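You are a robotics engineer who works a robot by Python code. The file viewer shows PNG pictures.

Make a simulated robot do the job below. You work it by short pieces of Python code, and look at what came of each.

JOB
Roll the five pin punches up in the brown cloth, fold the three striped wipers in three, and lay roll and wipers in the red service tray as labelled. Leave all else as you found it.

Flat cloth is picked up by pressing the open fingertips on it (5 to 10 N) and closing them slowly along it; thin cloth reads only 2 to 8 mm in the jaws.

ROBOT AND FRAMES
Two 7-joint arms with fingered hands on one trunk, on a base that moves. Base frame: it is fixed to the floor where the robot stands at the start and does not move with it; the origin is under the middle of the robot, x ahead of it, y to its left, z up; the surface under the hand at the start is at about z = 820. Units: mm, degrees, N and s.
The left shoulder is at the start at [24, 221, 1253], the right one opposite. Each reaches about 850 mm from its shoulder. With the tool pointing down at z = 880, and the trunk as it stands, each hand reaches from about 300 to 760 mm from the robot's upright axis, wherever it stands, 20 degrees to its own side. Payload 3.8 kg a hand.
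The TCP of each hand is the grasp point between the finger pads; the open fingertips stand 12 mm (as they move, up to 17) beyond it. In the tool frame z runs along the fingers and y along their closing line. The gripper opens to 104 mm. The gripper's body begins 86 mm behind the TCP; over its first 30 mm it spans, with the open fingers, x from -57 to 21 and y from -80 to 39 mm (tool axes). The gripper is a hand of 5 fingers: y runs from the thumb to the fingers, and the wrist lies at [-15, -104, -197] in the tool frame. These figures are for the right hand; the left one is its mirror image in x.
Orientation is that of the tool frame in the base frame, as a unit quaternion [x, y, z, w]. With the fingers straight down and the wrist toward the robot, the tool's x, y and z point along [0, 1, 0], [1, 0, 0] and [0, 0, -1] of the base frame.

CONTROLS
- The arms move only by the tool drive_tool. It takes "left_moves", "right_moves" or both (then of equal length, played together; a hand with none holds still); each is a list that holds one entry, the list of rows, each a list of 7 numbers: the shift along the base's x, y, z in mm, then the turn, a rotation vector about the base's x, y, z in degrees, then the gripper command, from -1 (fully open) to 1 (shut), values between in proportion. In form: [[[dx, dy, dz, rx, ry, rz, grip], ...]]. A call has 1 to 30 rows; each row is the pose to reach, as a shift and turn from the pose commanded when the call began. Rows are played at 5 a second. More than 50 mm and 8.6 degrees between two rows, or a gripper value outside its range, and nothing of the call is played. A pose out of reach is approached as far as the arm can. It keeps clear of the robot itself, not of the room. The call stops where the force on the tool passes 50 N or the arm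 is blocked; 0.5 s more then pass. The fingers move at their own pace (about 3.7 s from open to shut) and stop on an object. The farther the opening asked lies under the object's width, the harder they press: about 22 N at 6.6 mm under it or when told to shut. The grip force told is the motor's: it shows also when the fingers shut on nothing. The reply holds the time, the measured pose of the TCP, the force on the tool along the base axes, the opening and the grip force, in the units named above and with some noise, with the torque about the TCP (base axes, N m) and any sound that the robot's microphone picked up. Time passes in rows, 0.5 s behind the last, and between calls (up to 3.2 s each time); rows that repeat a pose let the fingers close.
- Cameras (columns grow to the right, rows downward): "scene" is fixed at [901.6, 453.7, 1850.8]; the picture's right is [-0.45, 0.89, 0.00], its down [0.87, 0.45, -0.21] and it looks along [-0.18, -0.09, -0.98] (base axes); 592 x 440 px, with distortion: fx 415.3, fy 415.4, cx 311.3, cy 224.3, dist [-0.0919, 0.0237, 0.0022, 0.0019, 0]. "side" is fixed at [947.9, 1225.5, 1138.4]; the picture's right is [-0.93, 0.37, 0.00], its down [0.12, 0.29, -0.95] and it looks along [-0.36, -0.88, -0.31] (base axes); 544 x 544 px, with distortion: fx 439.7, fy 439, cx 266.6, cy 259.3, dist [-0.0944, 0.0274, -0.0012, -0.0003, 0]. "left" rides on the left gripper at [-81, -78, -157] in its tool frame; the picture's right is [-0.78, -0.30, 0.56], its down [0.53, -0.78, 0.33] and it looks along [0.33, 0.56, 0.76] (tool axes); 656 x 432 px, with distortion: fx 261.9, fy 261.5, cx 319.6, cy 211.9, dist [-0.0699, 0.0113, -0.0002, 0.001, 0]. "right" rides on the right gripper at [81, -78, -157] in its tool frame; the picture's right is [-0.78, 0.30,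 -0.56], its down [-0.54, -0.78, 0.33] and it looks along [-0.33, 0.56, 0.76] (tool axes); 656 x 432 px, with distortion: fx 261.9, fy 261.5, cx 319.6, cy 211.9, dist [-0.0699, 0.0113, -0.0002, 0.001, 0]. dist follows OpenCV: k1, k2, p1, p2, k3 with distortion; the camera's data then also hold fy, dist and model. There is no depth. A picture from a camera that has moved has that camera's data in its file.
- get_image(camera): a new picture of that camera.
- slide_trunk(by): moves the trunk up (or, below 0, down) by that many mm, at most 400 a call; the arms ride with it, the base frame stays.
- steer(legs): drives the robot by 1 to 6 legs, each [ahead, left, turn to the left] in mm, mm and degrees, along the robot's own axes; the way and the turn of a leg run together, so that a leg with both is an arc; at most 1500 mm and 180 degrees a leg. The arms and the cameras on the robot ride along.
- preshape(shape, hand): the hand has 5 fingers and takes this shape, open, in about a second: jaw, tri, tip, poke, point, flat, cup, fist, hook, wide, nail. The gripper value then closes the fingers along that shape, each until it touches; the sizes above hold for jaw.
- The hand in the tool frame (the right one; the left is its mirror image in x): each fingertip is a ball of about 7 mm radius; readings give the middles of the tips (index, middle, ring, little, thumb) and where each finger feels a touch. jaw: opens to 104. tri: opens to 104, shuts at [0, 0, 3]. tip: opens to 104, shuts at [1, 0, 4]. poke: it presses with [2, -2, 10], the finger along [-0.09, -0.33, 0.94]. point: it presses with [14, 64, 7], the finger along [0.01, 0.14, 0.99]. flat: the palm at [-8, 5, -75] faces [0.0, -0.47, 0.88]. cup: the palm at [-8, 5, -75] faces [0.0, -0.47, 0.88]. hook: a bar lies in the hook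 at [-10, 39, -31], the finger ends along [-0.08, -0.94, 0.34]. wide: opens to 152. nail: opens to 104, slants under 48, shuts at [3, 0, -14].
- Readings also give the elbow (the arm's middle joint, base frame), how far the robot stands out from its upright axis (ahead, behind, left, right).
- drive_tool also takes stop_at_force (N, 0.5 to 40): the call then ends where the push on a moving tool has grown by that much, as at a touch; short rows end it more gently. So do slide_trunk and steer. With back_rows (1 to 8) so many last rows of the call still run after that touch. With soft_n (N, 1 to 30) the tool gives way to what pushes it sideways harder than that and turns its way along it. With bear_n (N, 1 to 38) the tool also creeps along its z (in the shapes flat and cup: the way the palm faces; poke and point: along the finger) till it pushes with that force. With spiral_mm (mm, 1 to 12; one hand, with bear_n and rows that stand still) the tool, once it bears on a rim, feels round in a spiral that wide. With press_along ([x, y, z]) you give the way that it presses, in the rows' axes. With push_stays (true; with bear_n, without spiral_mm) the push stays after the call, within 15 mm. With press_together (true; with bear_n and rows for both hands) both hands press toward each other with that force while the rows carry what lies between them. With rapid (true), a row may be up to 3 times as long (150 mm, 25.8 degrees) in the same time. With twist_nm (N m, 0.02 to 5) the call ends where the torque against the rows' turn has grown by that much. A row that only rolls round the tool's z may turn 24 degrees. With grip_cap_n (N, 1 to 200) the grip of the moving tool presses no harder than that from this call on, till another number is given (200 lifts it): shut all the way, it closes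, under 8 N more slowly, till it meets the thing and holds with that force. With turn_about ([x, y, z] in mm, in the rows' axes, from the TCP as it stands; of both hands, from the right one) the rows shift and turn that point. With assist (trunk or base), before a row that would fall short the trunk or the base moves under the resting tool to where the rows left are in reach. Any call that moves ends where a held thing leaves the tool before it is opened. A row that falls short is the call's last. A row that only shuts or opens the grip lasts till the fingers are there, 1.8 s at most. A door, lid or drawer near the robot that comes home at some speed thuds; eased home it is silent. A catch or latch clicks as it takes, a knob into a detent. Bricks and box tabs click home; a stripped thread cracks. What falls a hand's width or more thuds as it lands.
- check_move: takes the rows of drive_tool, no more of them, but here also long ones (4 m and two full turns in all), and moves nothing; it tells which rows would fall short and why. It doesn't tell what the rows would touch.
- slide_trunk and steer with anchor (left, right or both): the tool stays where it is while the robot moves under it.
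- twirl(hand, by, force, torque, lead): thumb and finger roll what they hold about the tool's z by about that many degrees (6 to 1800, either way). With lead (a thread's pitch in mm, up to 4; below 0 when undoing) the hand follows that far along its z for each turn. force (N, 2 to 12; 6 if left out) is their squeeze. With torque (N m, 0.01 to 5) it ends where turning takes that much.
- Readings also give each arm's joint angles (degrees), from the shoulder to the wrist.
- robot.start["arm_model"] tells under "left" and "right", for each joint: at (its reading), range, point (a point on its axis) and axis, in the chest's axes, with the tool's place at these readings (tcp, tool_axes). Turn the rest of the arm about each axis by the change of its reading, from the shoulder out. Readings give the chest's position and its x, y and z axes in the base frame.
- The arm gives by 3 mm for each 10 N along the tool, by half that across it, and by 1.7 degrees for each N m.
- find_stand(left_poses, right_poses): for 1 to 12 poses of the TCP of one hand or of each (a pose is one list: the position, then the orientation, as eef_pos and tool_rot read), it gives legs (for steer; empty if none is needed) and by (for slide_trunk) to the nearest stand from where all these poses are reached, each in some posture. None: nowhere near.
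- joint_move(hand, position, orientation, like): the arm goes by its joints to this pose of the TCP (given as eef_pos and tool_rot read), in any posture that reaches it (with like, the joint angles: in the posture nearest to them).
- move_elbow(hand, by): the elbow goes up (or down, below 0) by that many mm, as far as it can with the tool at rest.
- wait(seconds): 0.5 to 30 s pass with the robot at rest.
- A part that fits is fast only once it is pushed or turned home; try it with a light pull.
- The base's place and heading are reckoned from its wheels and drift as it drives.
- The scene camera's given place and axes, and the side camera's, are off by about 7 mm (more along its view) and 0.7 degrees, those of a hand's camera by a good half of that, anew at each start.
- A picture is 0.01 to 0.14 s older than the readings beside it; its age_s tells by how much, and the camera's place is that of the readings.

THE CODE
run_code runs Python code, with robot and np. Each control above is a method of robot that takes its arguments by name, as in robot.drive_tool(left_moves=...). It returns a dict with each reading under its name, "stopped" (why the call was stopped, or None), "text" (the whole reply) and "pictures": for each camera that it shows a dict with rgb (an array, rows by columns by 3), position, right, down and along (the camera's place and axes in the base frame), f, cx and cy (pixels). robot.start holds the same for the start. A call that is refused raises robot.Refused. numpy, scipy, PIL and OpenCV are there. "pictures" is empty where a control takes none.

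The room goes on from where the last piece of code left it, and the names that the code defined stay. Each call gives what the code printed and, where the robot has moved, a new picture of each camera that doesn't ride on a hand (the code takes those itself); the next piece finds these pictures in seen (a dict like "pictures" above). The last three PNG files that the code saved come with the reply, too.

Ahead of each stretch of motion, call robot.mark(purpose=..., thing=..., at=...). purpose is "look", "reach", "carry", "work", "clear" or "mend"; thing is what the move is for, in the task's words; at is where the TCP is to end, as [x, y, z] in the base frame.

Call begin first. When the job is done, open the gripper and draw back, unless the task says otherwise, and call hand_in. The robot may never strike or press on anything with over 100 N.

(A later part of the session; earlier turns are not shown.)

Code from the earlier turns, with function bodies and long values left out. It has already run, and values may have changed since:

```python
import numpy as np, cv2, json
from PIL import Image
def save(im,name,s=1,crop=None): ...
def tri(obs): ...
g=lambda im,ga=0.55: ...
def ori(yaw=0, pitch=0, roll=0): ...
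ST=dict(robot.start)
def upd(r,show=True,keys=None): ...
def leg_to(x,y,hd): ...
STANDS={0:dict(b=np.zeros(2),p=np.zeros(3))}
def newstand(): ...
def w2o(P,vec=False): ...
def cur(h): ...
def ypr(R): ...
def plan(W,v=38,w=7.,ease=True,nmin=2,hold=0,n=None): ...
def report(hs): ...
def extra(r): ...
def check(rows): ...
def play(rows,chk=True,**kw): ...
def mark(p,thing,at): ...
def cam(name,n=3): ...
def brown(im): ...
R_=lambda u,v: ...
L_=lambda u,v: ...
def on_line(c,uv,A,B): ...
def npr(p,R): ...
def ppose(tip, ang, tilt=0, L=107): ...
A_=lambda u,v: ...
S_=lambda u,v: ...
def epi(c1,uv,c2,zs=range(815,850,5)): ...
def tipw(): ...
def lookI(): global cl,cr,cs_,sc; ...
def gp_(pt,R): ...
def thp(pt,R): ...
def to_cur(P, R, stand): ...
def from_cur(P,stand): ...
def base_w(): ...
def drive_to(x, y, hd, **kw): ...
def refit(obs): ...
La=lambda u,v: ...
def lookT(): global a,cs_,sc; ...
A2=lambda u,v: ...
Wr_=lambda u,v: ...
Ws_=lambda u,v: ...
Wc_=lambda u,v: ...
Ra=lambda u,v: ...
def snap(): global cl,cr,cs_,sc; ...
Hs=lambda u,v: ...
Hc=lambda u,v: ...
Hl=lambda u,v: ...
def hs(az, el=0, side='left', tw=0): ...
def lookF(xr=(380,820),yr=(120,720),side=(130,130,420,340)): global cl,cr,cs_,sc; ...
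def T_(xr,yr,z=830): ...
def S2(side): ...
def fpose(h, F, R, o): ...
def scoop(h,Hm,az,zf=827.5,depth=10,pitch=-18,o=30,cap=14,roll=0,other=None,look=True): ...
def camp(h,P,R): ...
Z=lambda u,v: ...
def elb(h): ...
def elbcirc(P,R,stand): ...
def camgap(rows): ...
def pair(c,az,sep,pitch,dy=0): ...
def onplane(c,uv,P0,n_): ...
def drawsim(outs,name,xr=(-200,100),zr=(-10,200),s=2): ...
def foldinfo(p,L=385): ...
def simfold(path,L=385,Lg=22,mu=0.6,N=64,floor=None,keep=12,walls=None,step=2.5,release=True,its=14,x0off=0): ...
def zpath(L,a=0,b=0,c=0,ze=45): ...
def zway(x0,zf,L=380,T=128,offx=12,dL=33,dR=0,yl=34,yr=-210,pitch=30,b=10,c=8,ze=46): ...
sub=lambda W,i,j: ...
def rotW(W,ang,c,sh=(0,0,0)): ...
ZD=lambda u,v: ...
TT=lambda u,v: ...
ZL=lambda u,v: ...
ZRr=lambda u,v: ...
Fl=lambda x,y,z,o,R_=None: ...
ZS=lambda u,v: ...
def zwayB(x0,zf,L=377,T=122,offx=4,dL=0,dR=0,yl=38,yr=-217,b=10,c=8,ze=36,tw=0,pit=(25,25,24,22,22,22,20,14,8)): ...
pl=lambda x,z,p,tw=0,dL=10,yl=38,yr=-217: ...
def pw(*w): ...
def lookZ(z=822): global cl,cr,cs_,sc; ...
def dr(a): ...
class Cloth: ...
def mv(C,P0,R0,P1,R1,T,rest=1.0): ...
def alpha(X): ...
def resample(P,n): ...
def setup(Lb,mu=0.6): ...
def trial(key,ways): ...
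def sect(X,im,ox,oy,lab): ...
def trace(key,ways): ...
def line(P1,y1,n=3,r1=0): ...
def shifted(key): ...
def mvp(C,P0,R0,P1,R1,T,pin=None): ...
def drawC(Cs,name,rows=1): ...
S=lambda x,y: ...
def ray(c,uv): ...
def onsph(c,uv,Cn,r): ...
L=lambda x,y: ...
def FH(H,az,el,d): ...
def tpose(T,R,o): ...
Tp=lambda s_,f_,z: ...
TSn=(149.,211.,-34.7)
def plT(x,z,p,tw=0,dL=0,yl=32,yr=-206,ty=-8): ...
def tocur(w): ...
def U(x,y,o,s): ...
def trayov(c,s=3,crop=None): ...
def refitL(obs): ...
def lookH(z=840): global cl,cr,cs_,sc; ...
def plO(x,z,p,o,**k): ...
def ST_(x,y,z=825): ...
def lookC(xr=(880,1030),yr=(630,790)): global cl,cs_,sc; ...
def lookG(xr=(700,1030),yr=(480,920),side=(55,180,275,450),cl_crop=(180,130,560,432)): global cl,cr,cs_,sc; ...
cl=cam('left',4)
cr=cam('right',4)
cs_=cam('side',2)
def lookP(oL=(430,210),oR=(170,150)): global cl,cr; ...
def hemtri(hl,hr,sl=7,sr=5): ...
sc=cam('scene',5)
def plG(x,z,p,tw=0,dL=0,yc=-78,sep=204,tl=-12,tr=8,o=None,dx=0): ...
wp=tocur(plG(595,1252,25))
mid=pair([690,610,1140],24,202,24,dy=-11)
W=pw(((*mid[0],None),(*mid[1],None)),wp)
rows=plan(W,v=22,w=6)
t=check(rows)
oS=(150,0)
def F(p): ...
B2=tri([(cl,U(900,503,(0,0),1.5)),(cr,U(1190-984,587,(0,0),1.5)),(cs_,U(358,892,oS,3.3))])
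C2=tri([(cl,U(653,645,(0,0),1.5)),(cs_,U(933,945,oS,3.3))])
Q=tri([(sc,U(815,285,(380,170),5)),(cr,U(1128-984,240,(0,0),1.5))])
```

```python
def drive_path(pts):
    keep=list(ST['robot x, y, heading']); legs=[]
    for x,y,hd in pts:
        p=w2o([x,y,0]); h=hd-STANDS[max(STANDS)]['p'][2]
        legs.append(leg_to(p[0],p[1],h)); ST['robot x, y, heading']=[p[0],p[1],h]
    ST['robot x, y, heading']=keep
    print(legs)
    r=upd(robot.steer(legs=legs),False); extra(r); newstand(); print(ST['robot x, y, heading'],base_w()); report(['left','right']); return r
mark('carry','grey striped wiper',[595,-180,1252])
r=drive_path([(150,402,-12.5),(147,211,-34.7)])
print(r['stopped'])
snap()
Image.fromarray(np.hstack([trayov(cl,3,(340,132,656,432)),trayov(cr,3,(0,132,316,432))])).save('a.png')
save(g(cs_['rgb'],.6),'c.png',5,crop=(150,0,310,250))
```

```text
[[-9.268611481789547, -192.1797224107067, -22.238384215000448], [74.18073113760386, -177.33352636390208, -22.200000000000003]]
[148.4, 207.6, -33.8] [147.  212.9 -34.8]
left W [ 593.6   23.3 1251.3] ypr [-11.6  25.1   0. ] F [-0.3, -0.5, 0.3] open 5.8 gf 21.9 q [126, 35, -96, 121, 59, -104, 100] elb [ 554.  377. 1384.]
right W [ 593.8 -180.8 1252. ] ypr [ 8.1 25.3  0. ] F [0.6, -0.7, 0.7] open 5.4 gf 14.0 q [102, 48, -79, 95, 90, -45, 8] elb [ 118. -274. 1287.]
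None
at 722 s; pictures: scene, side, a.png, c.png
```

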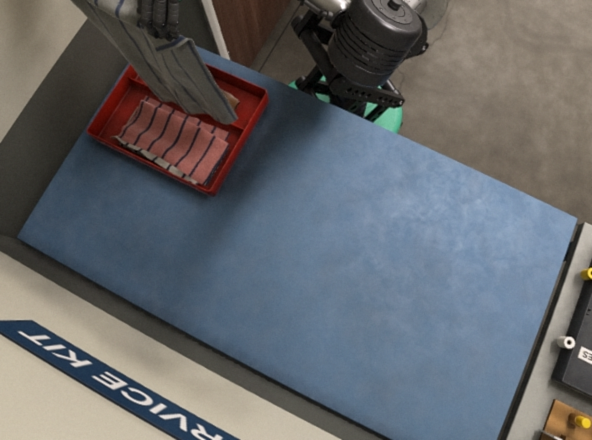

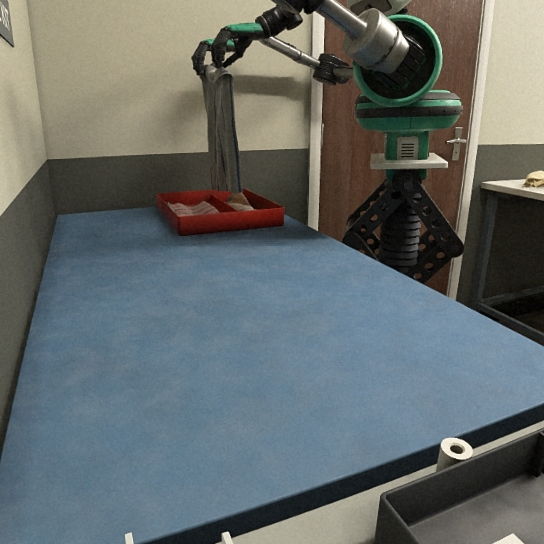

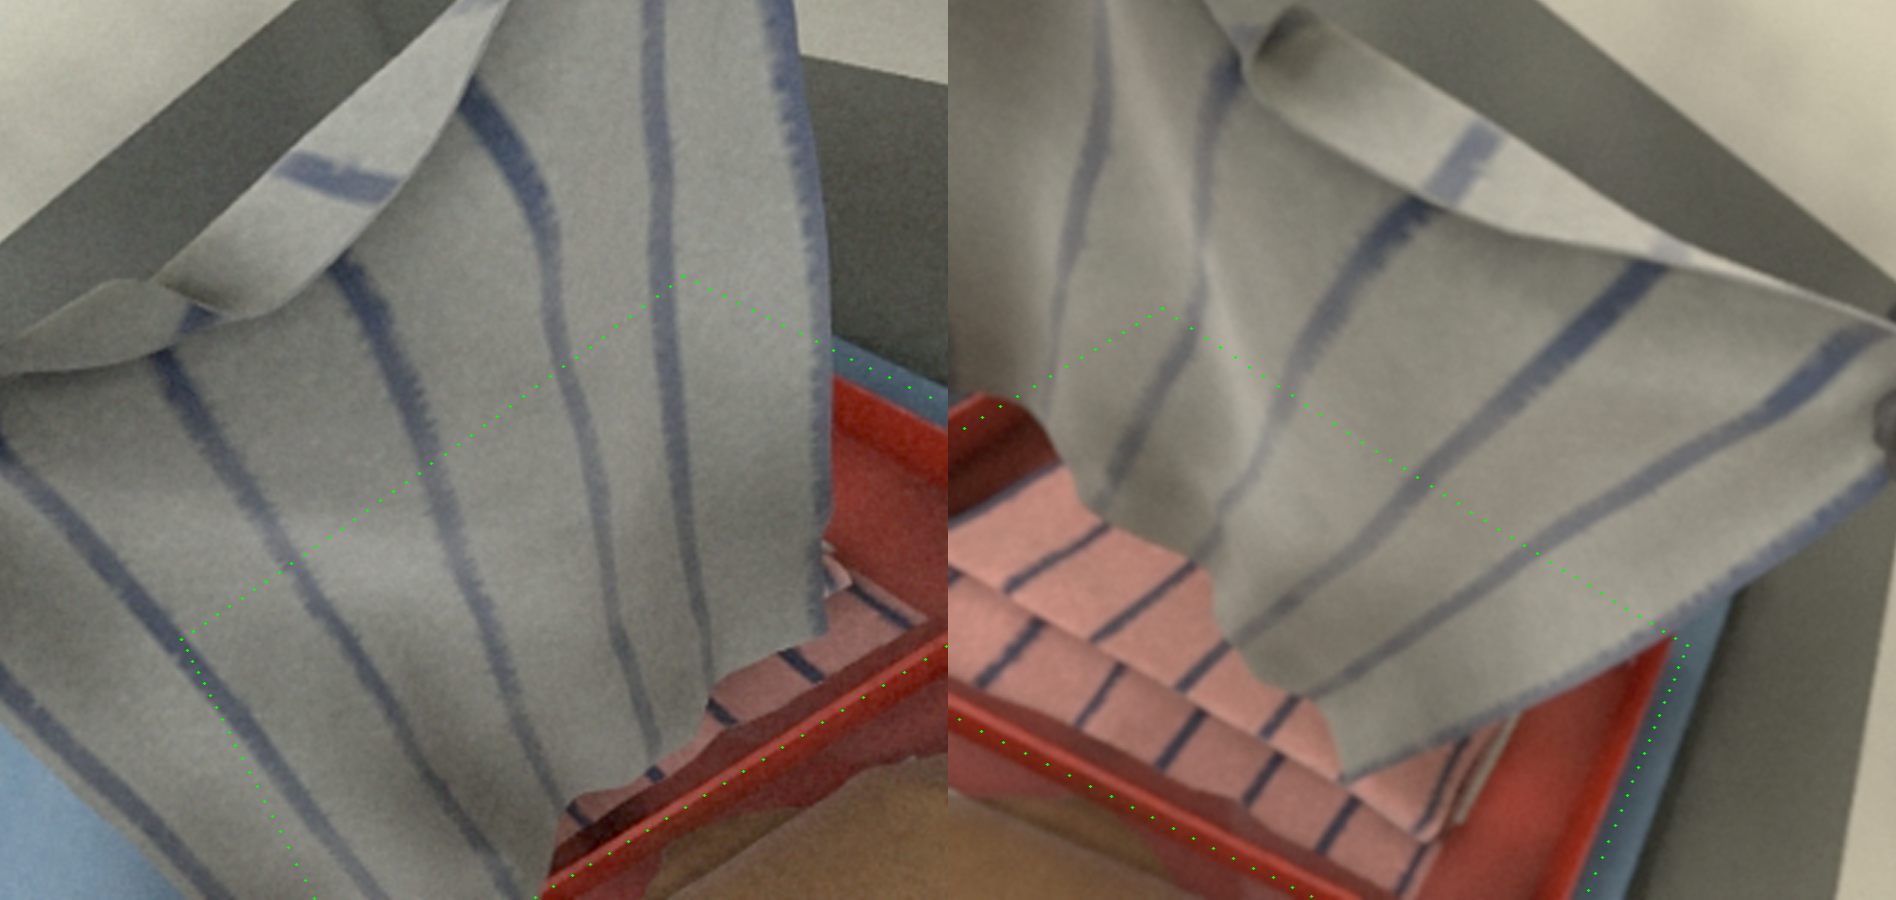

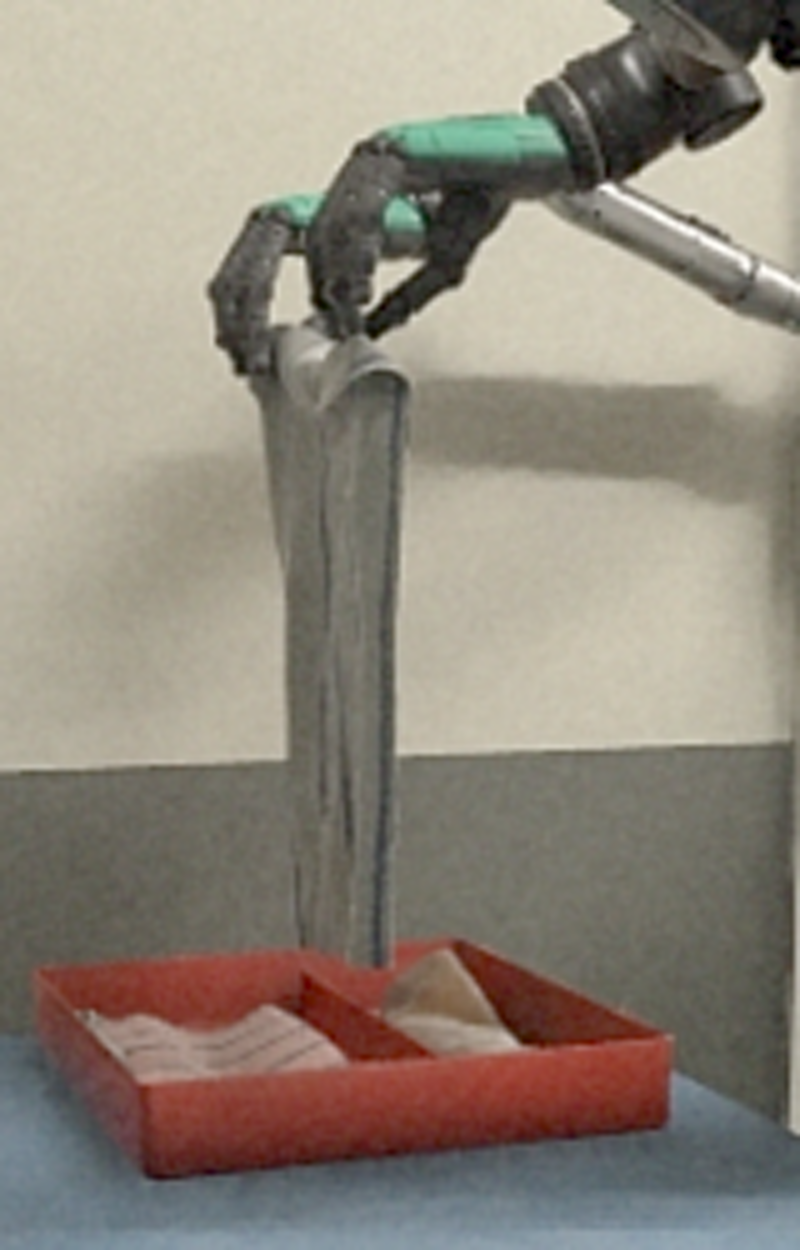

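```python
import inspect
print(base_w())
```

```text
[147.  212.9 -34.8]
at 722 s; pictures: none, as the robot has not moved
```

```python
oL=(340,132); oR=(0,132)
obs=[(cl,U(560,875,oL,3),855,0,553),(cl,U(940,635,oL,3),855,0,553),(cl,U(835,375,oL,3),872,1,-279),(cl,U(945,432,oL,3),872,1,-279),
(cr,U(10,700,oR,3),855,0,553),(cr,U(420,893,oR,3),855,0,553),(cr,U(718,645,oR,3),872,1,-279),(cr,U(632,890,oR,3),872,1,-279),(cr,U(20,402,oR,3),872,1,97)]
x=refitL(obs)
print(STANDS)
A=trayov(cl,3,(340,132,656,432)); B=trayov(cr,3,(0,132,316,432))
Image.fromarray(np.hstack([A,B])).save('a.png')
```

```text
[[ 555.    -5.7  855. ]
 [ 556.7 -193.8  855. ]
 [ 651.6 -267.3  872. ]
 [ 607.2 -267.   872. ]
 [ 558.1    5.9  855. ]
 [ 562.7 -184.   855. ]
 [ 733.6 -265.4  872. ]
 [ 596.  -274.7  872. ]
 [ 647.4  106.9  872. ]]
corr [-0.7 -3.3 -0.8] res [-1.9 -2.8  1.3  2.3  1.4  3.3  2.1 -5.3 -0.4 -2.4]
{0: {'b': array([0., 0.]), 'p': array([0., 0., 0.])}, 1: {'b': array([122.4, 511.1]), 'p': array([ 3.7,  2.5, -0.7])}, 2: {'b': array([ 47.2, 375. ]), 'p': array([ 1.7,  7.1, -0.7])}, 3: {'b': array([133.5, 374.6]), 'p': array([ 1.7,  6.1, -0.7])}, 4: {'b': array([ 97. , 224.6]), 'p': array([-1.4, -2.8, -0.6])}, 5: {'b': array([146.2, 167.2]), 'p': array([-0.6,  9.2, -1. ])}, 6: {'b': array([148.2, 205. ]), 'p': array([ 1.4,  2. , -1.1])}, 7: {'b': array([151.7, 203.7]), 'p': array([ 1.3,  1.9, -1.1])}, 8: {'b': array([150.6, 203. ]), 'p': array([-1.6,  8.1, -1.1])}, 9: {'b': array([143.5, 203.8]), 'p': array([ 2. ,  1.3, -1. ])}, 10: {'b': array([144.9, 585.5]), 'p': array([ 8.5,  1.2, -1. ])}, 11: {'b': array([158.8, 587.7]), 'p': array([ 5. ,  5.1, -1. ])}, 12: {'b': array([148.4, 207.6]), 'p': array([-1.4,  5.3, -1. ])}}
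at 722 s; pictures: a.png
```

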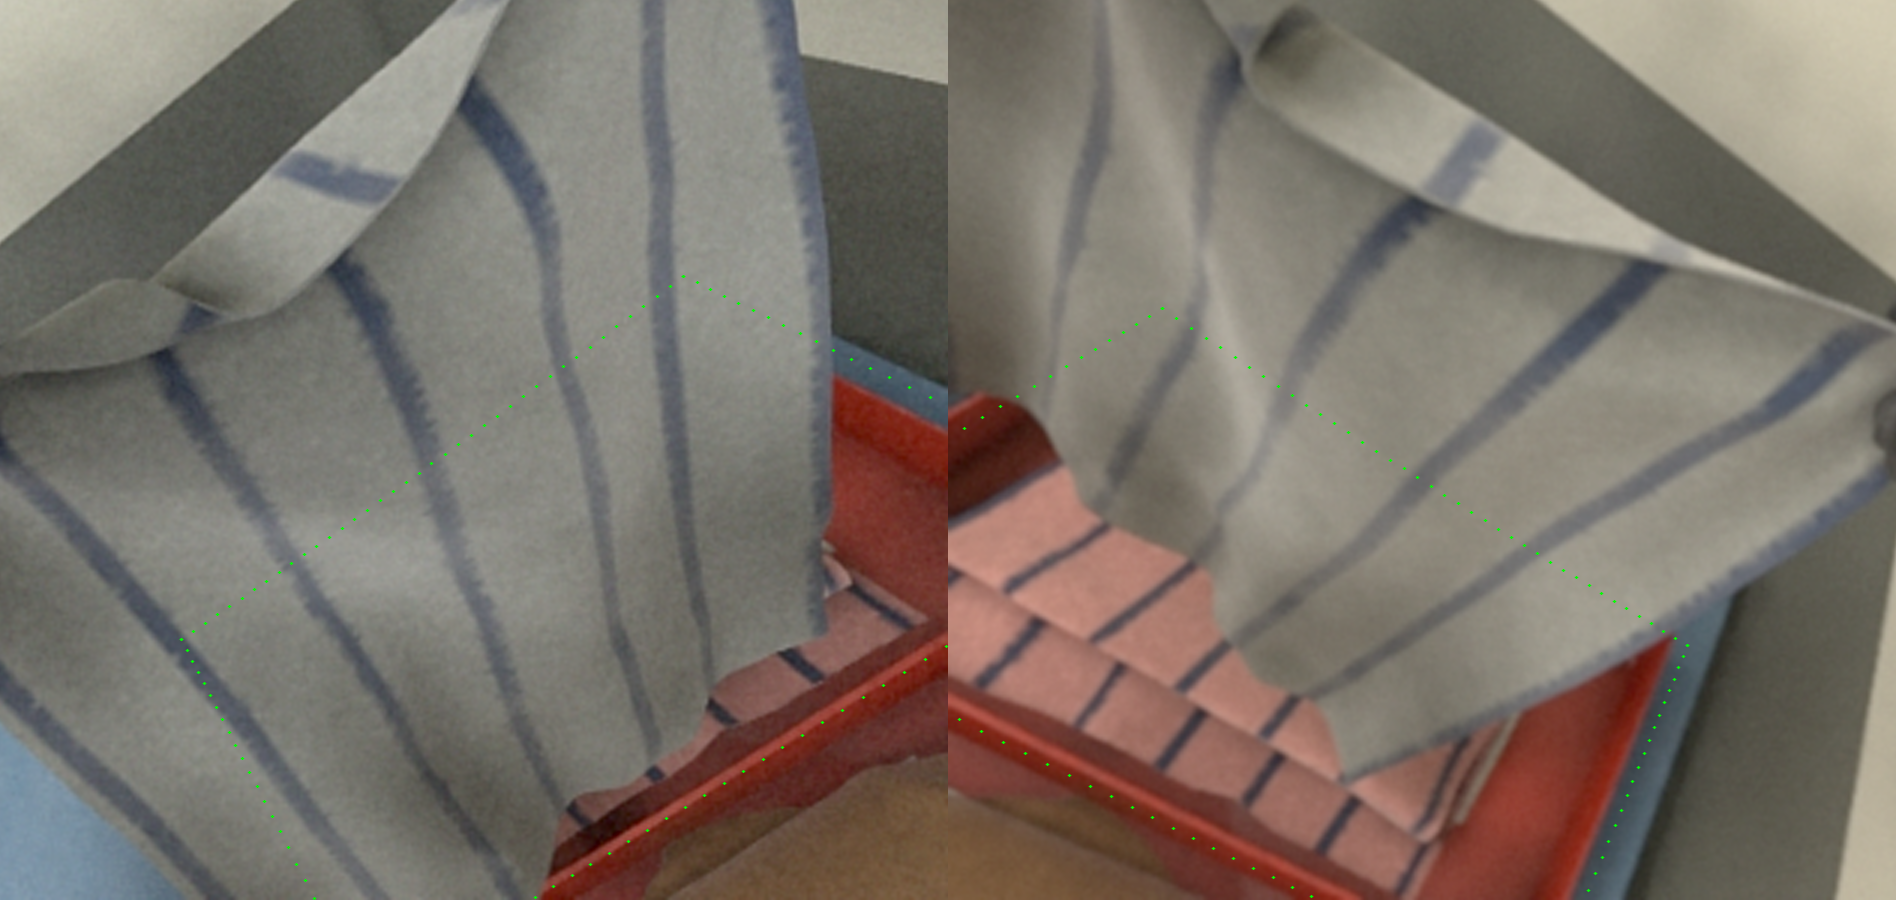

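```python
STANDS[max(STANDS)]['p']+=x
cl=cam('left',3); cr=cam('right',3); sc=cam('scene',3); cs_=cam('side',3)
report(['left','right'])
A=trayov(cl,2); B=trayov(cr,2)
Image.fromarray(np.vstack([A,B])).save('a.png')
Image.fromarray(trayov(sc,4,(130,60,400,330))).save('b.png')
Image.fromarray(trayov(cs_,5,(130,60,340,260))).save('c.png')
```

```text
left W [ 590.2   13.7 1251.3] ypr [-12.4  25.1   0. ] F [-0.3, -0.5, 0.3] open 5.8 gf 21.9 q [126, 35, -96, 121, 59, -104, 100] elb [ 554.  377. 1384.]
right W [ 587.5 -190.4 1252. ] ypr [ 7.3 25.3  0. ] F [0.6, -0.7, 0.7] open 5.4 gf 14.0 q [102, 48, -79, 95, 90, -45, 8] elb [ 118. -274. 1287.]
at 725 s; pictures: a.png, b.png, c.png
```

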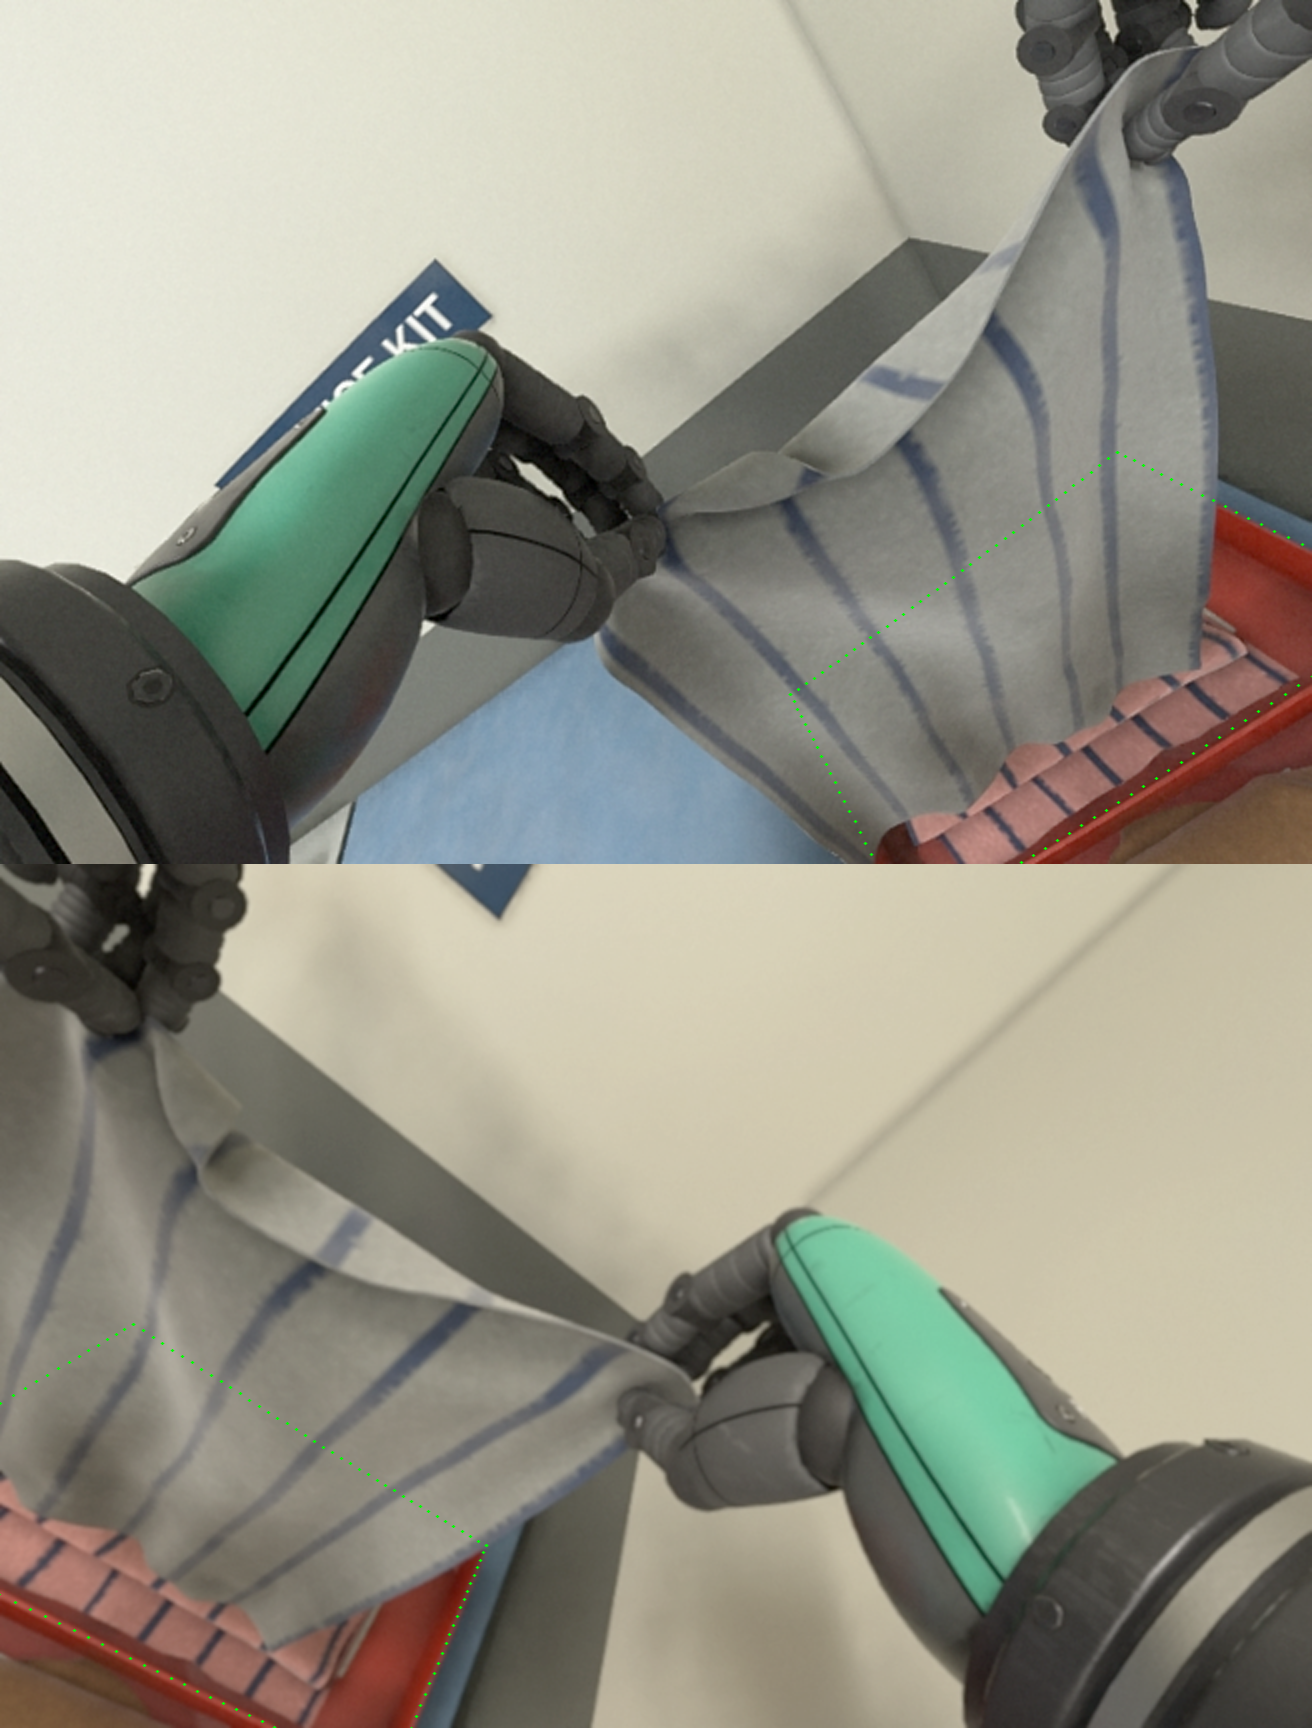

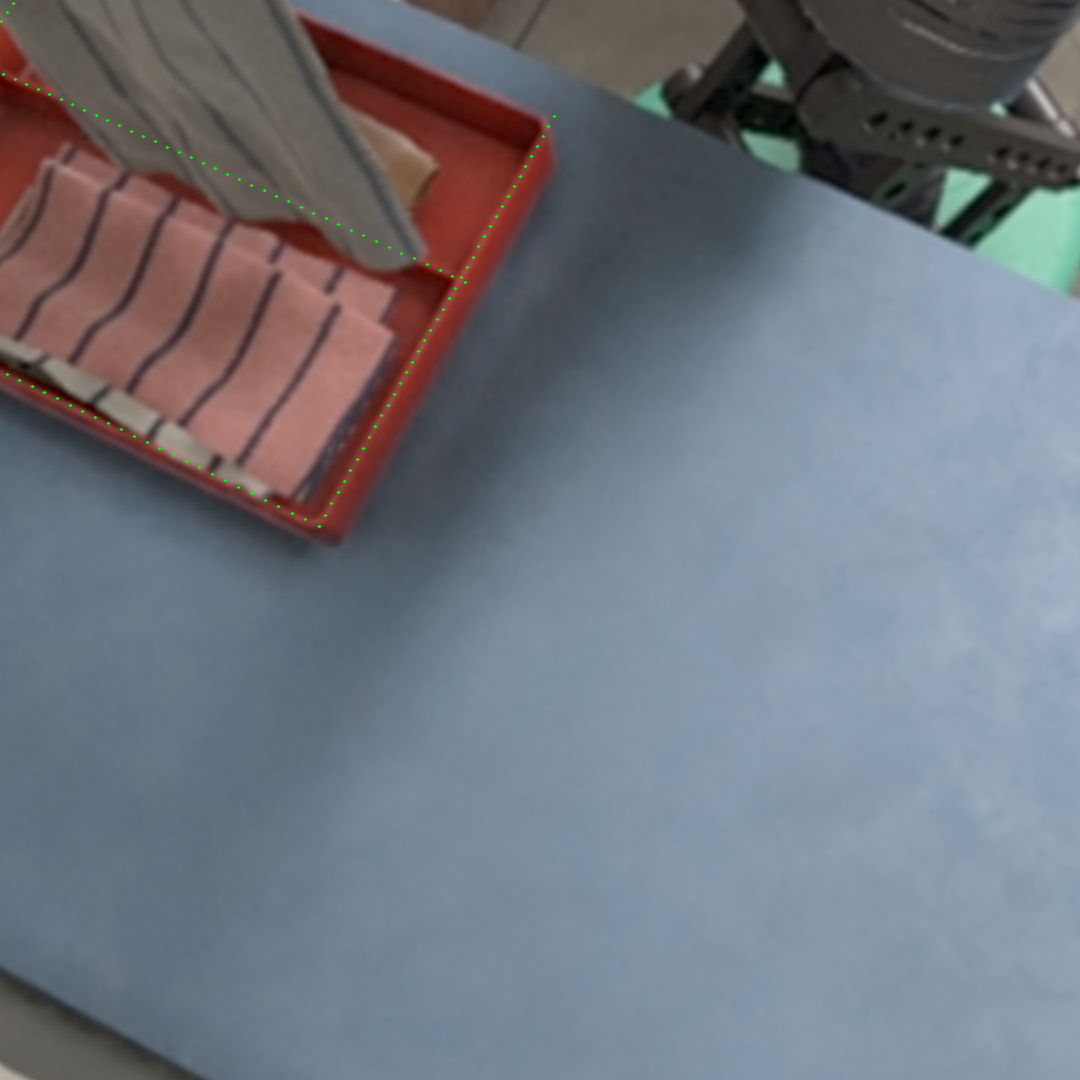

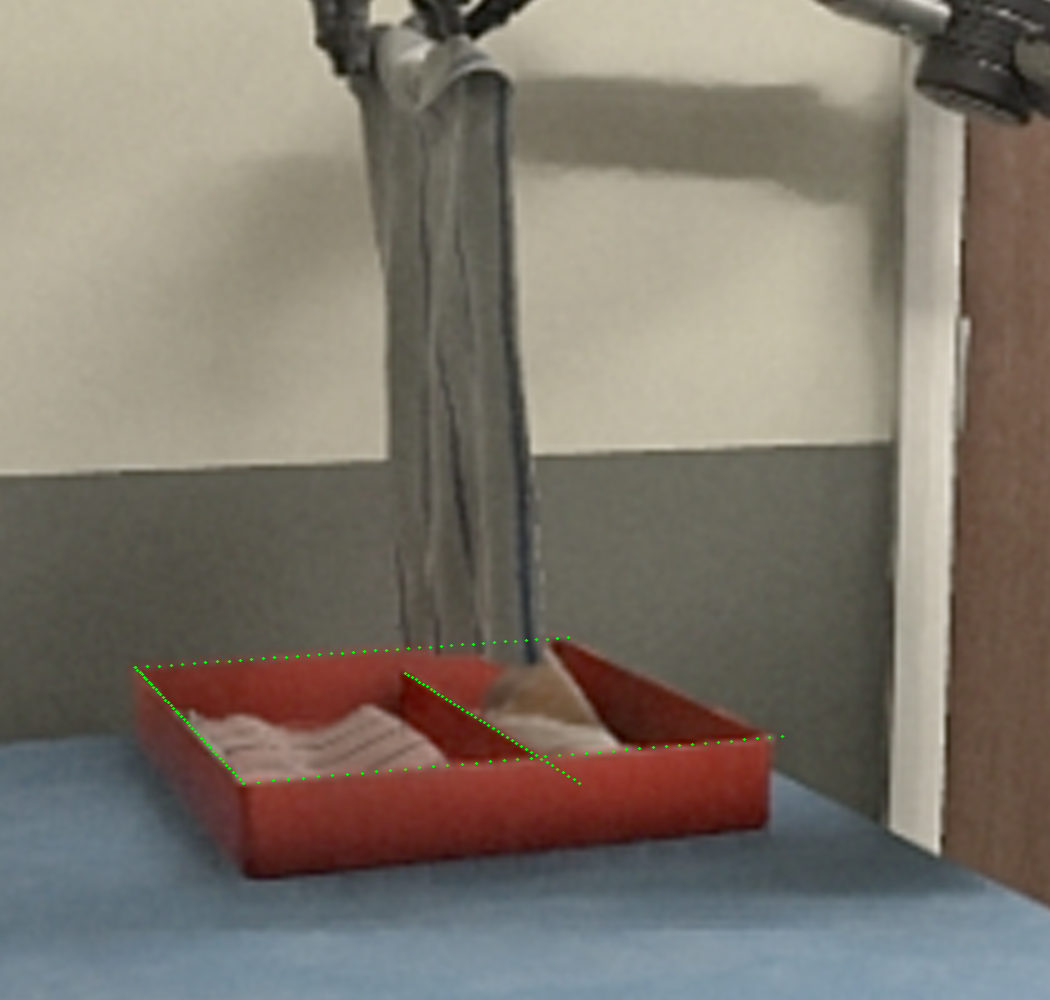

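```python
def pG(x,z,p,dL=21,tw=0,o=None,yc=-88,sep=204,pL=None):
    return (([x+tw,yc+sep/2,z-dL],ori(-12,p if pL is None else pL),o),([x-tw,yc-sep/2,z],ori(8,p),o))
W_=pw(pG(566,1255,25,dL=14),pG(545,1250,25))
rows=plan(W_,v=11,w=4); print(camgap(rows)); print(check(rows)[:300])
mark('carry','grey wiper',[545,-190,1250])
play(rows)
cl=cam('left',3); cr=cam('right',3); sc=cam('scene',3); cs_=cam('side',3)
A=trayov(cl,3,(340,132,656,432)); B=trayov(cr,3,(0,132,316,432))
Image.fromarray(np.hstack([A,B])).save('a.png')
Image.fromarray(trayov(sc,5,(70,10,290,210))).save('b.png')
Image.fromarray(trayov(cs_,5,(130,60,340,260))).save('c.png')
```

```text
(array([92., 92., 93., 93., 94., 94., 95.]), array([204., 204., 204., 205., 205., 205., 205.]))
every row is in reach
  > left joints allow a turn about the tool's z of: [260.0, -100.0]
  > right joints allow a turn about the tool's z of: [180.0, -150.0]
left W [ 545.2   14.6 1229.4] ypr [-12.   25.2  -0.1] F [0.3, -0.8, 0.4] open 5.8 gf 21.8 q [135, 29, -104, 126, 68, -102, 112] elb [ 527.  360. 1424.]
right W [ 544.8 -190.  1249.5] ypr [ 8.2 24.9 -0.2] F [0.5, -0.4, 0.5] open 5.4 gf 13.5 q [101, 56, -78, 103, 92, -46, 7] elb [  79. -281. 1282.]
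at 728 s; pictures: scene, side, a.png, b.png, c.png
```

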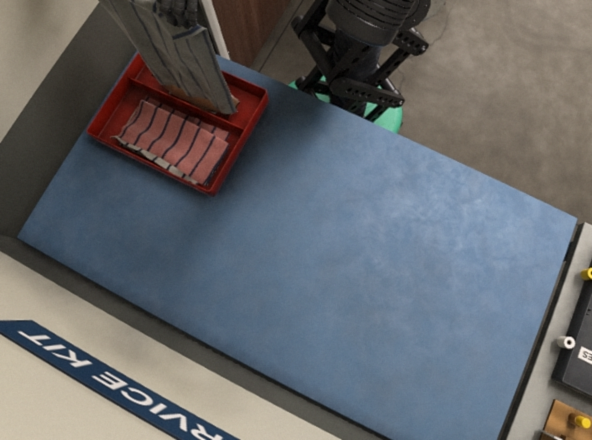

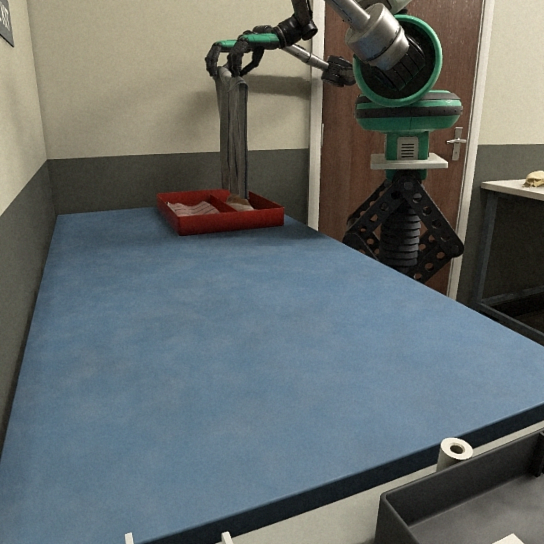

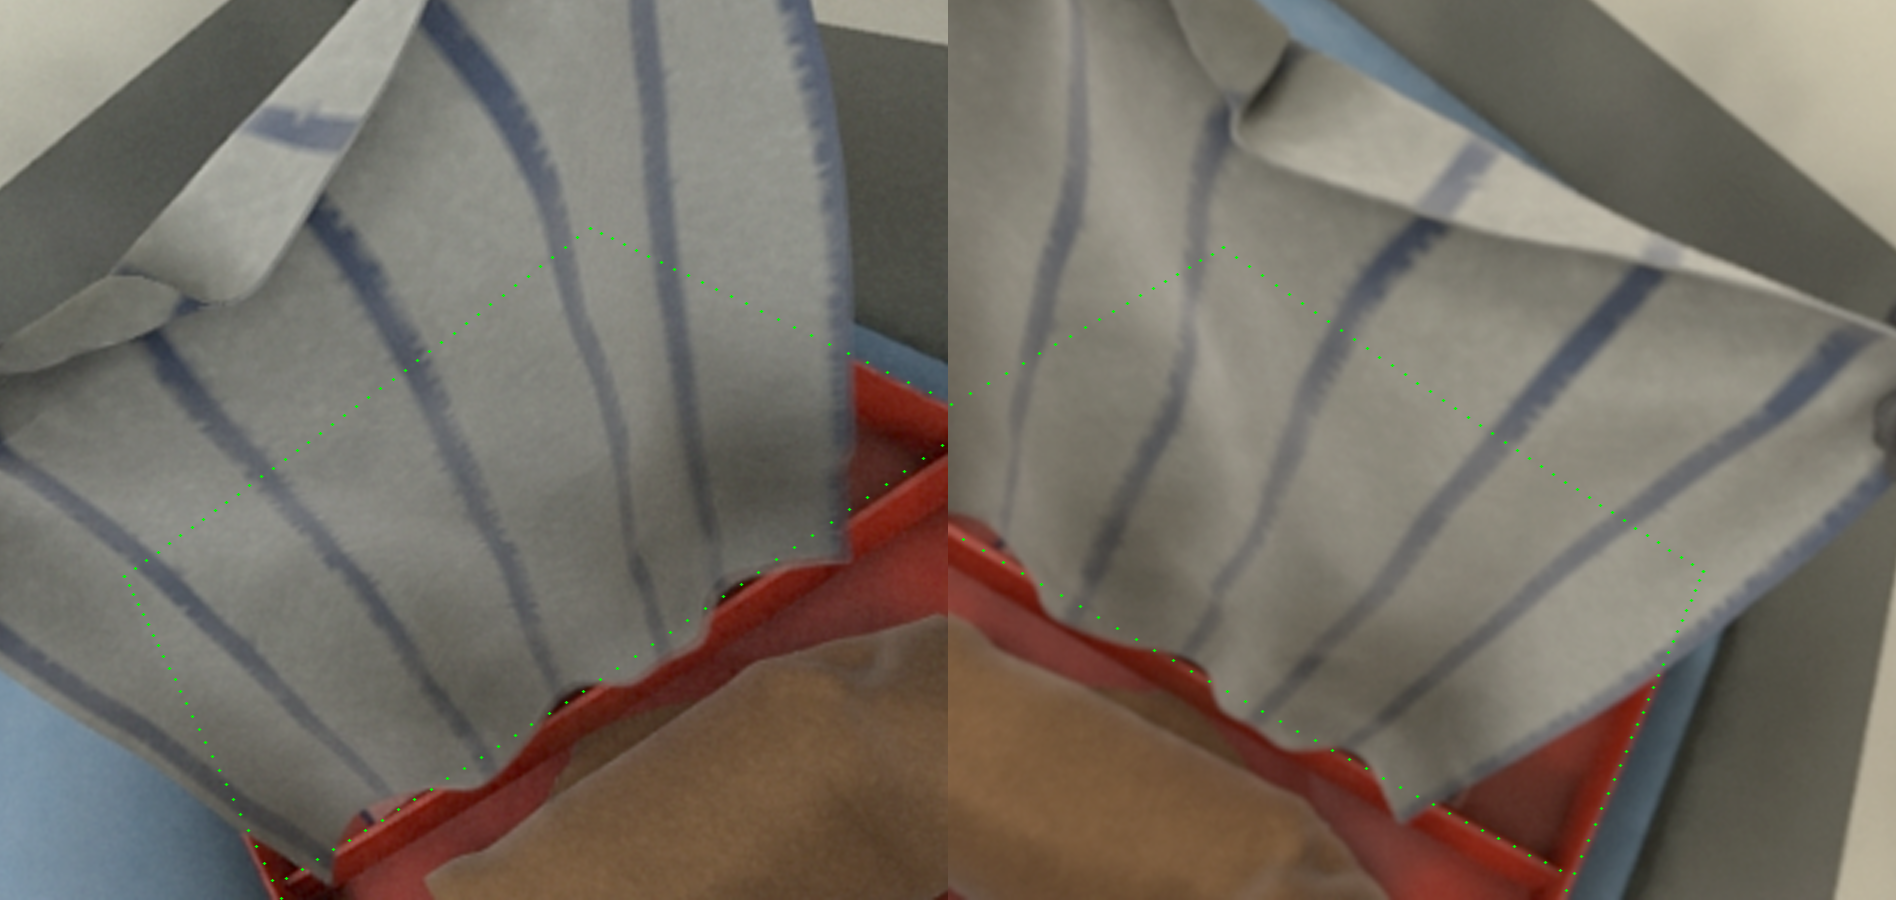

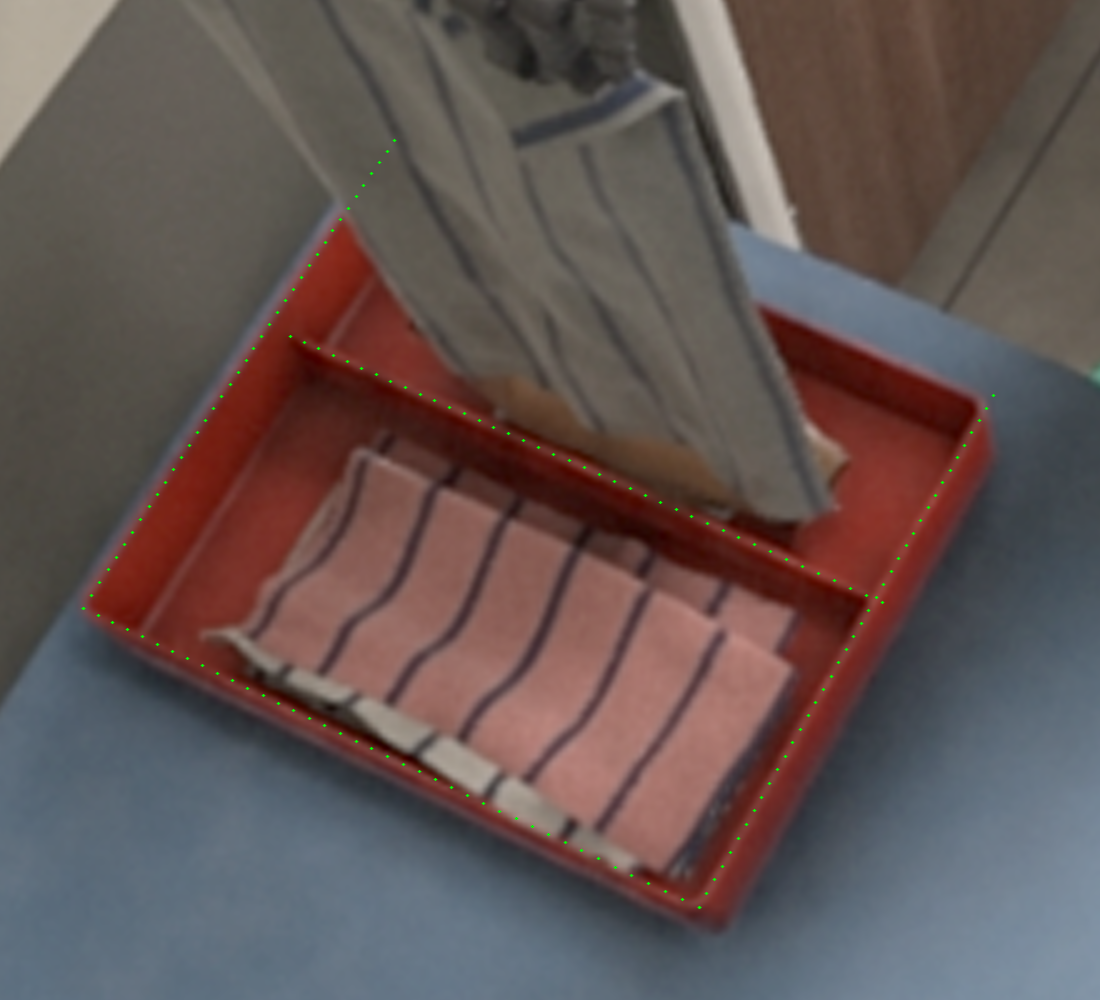

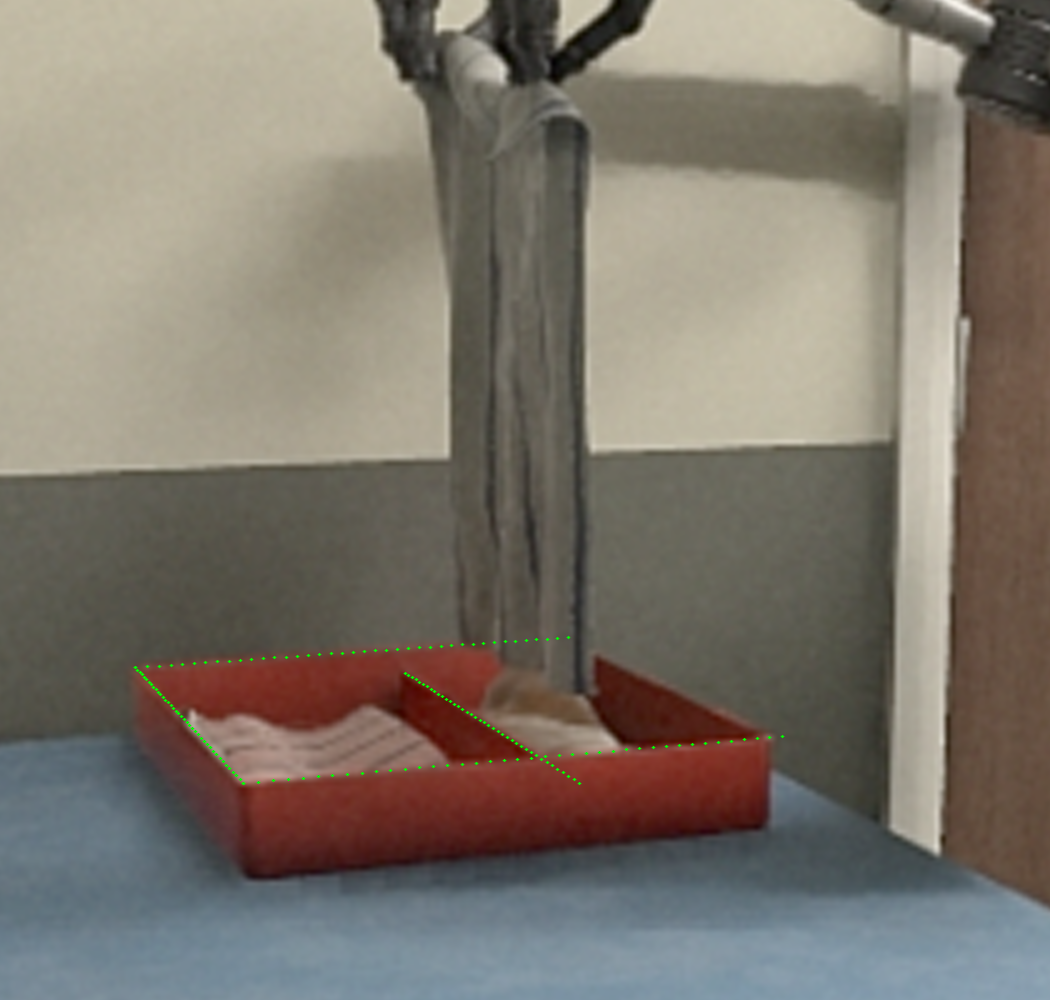

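```python
oL=(340,132); oR=(0,132)
for l_,r_ in [((392,795),(1003,540)),((492,772),(1075,615)),((556,690),(1183,657)),((662,650),(1252,722)),((715,595),(1345,750)),((848,557),(1403,820))]:
    print(tri([(cl,U(*l_,oL,3)),(cr,U(r_[0]-948,r_[1],oR,3))]))
print('A',tri([(cl,U(330,878,oL,3)),(sc,U(832,508,(70,10),5)),(cs_,U(590,692,(130,60),5))]))
```

```text
(array([544. ,  20.5, 903.4]), [array([-0.5, -0.6]), array([-0.6,  0.6])])
(array([535.7, -20.6, 894.2]), [array([-1.3, -1.5]), array([-1.4,  1.5])])
(array([544.8, -65.1, 895. ]), [array([0.6, 0.6]), array([ 0.5, -0.7])])
(array([ 531.6, -107. ,  909.6]), [array([0.2, 0.2]), array([ 0.1, -0.2])])
(array([ 551.2, -148.1,  868. ]), [array([-0.3, -0.2]), array([-0.2,  0.2])])
(array([ 527.2, -185.8,  900.6]), [array([-1.4, -1. ]), array([-0.7,  1.2])])
A (array([533. ,  63.8, 898.6]), [array([-0.5, -2.4]), array([ 0.3, -0.2]), array([0.6, 0.2])])
at 728 s; pictures: none, as the robot has not moved
```

```python
def pG(x,z,p,dL=24,tw=0,o=None,yc=-94,sep=204,pL=None):
    return (([x+tw,yc+sep/2,z-dL],ori(-12,p if pL is None else pL),o),([x-tw,yc-sep/2,z],ori(8,p),o))
W_=pw(pG(541,1226,25,yc=-92),pG(551,1203,25),pG(578,1186,24),pG(615,1178,22),pG(652,1166,20),pG(686,1146,18),pG(720,1127,20))
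rows=plan(W_,v=11,w=4); print(camgap(rows)); print(check(rows)[:300])
mark('work','grey wiper',[720,-196,1127])
play(rows)
def lookT2():
    global cl,cr,sc,cs_
    cl=cam('left',2); cr=cam('right',2); sc=cam('scene',3); cs_=cam('side',4)
    save(np.hstack([g(cl['rgb'],.6),g(cr['rgb'],.6)]),'a.png',1.45)
    save(g(sc['rgb'],.65),'b.png',5,crop=(70,10,290,210))
    save(g(cs_['rgb'],.55),'c.png',6,crop=(120,70,320,250))
lookT2()
```

```text
(array([95., 95., 95., 95., 95., 95., 95., 95., 95., 94., 94., 93., 93., 93., 92., 92., 91., 91., 91., 91., 91., 91., 92., 92.]), array([206., 205., 205., 205., 205., 205., 205., 205., 205., 205., 205., 205., 205., 205., 205., 205., 205., 205., 205., 205., 205., 205., 205., 205.]))
every row is in reach
  > left joints allow a turn about the tool's z of: [60.0, -100.0]
  > right joints allow a turn about the tool's z of: [100.0, -30.0]
left W [ 719.8    7.8 1102.9] ypr [-12.   19.6   0.1] F [0.0, -0.6, 0.3] open 5.8 gf 22.7 q [120, 37, -121, 108, 48, -76, 103] elb [ 569.  383. 1349.]
right W [ 720.3 -195.5 1127.7] ypr [ 7.9 19.9 -0.1] F [0.3, -0.6, 0.7] open 5.4 gf 14.2 q [91, 20, -81, 56, 93, -40, -11] elb [ 247. -207. 1245.]
at 734 s; pictures: scene, side, a.png, b.png, c.png
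```

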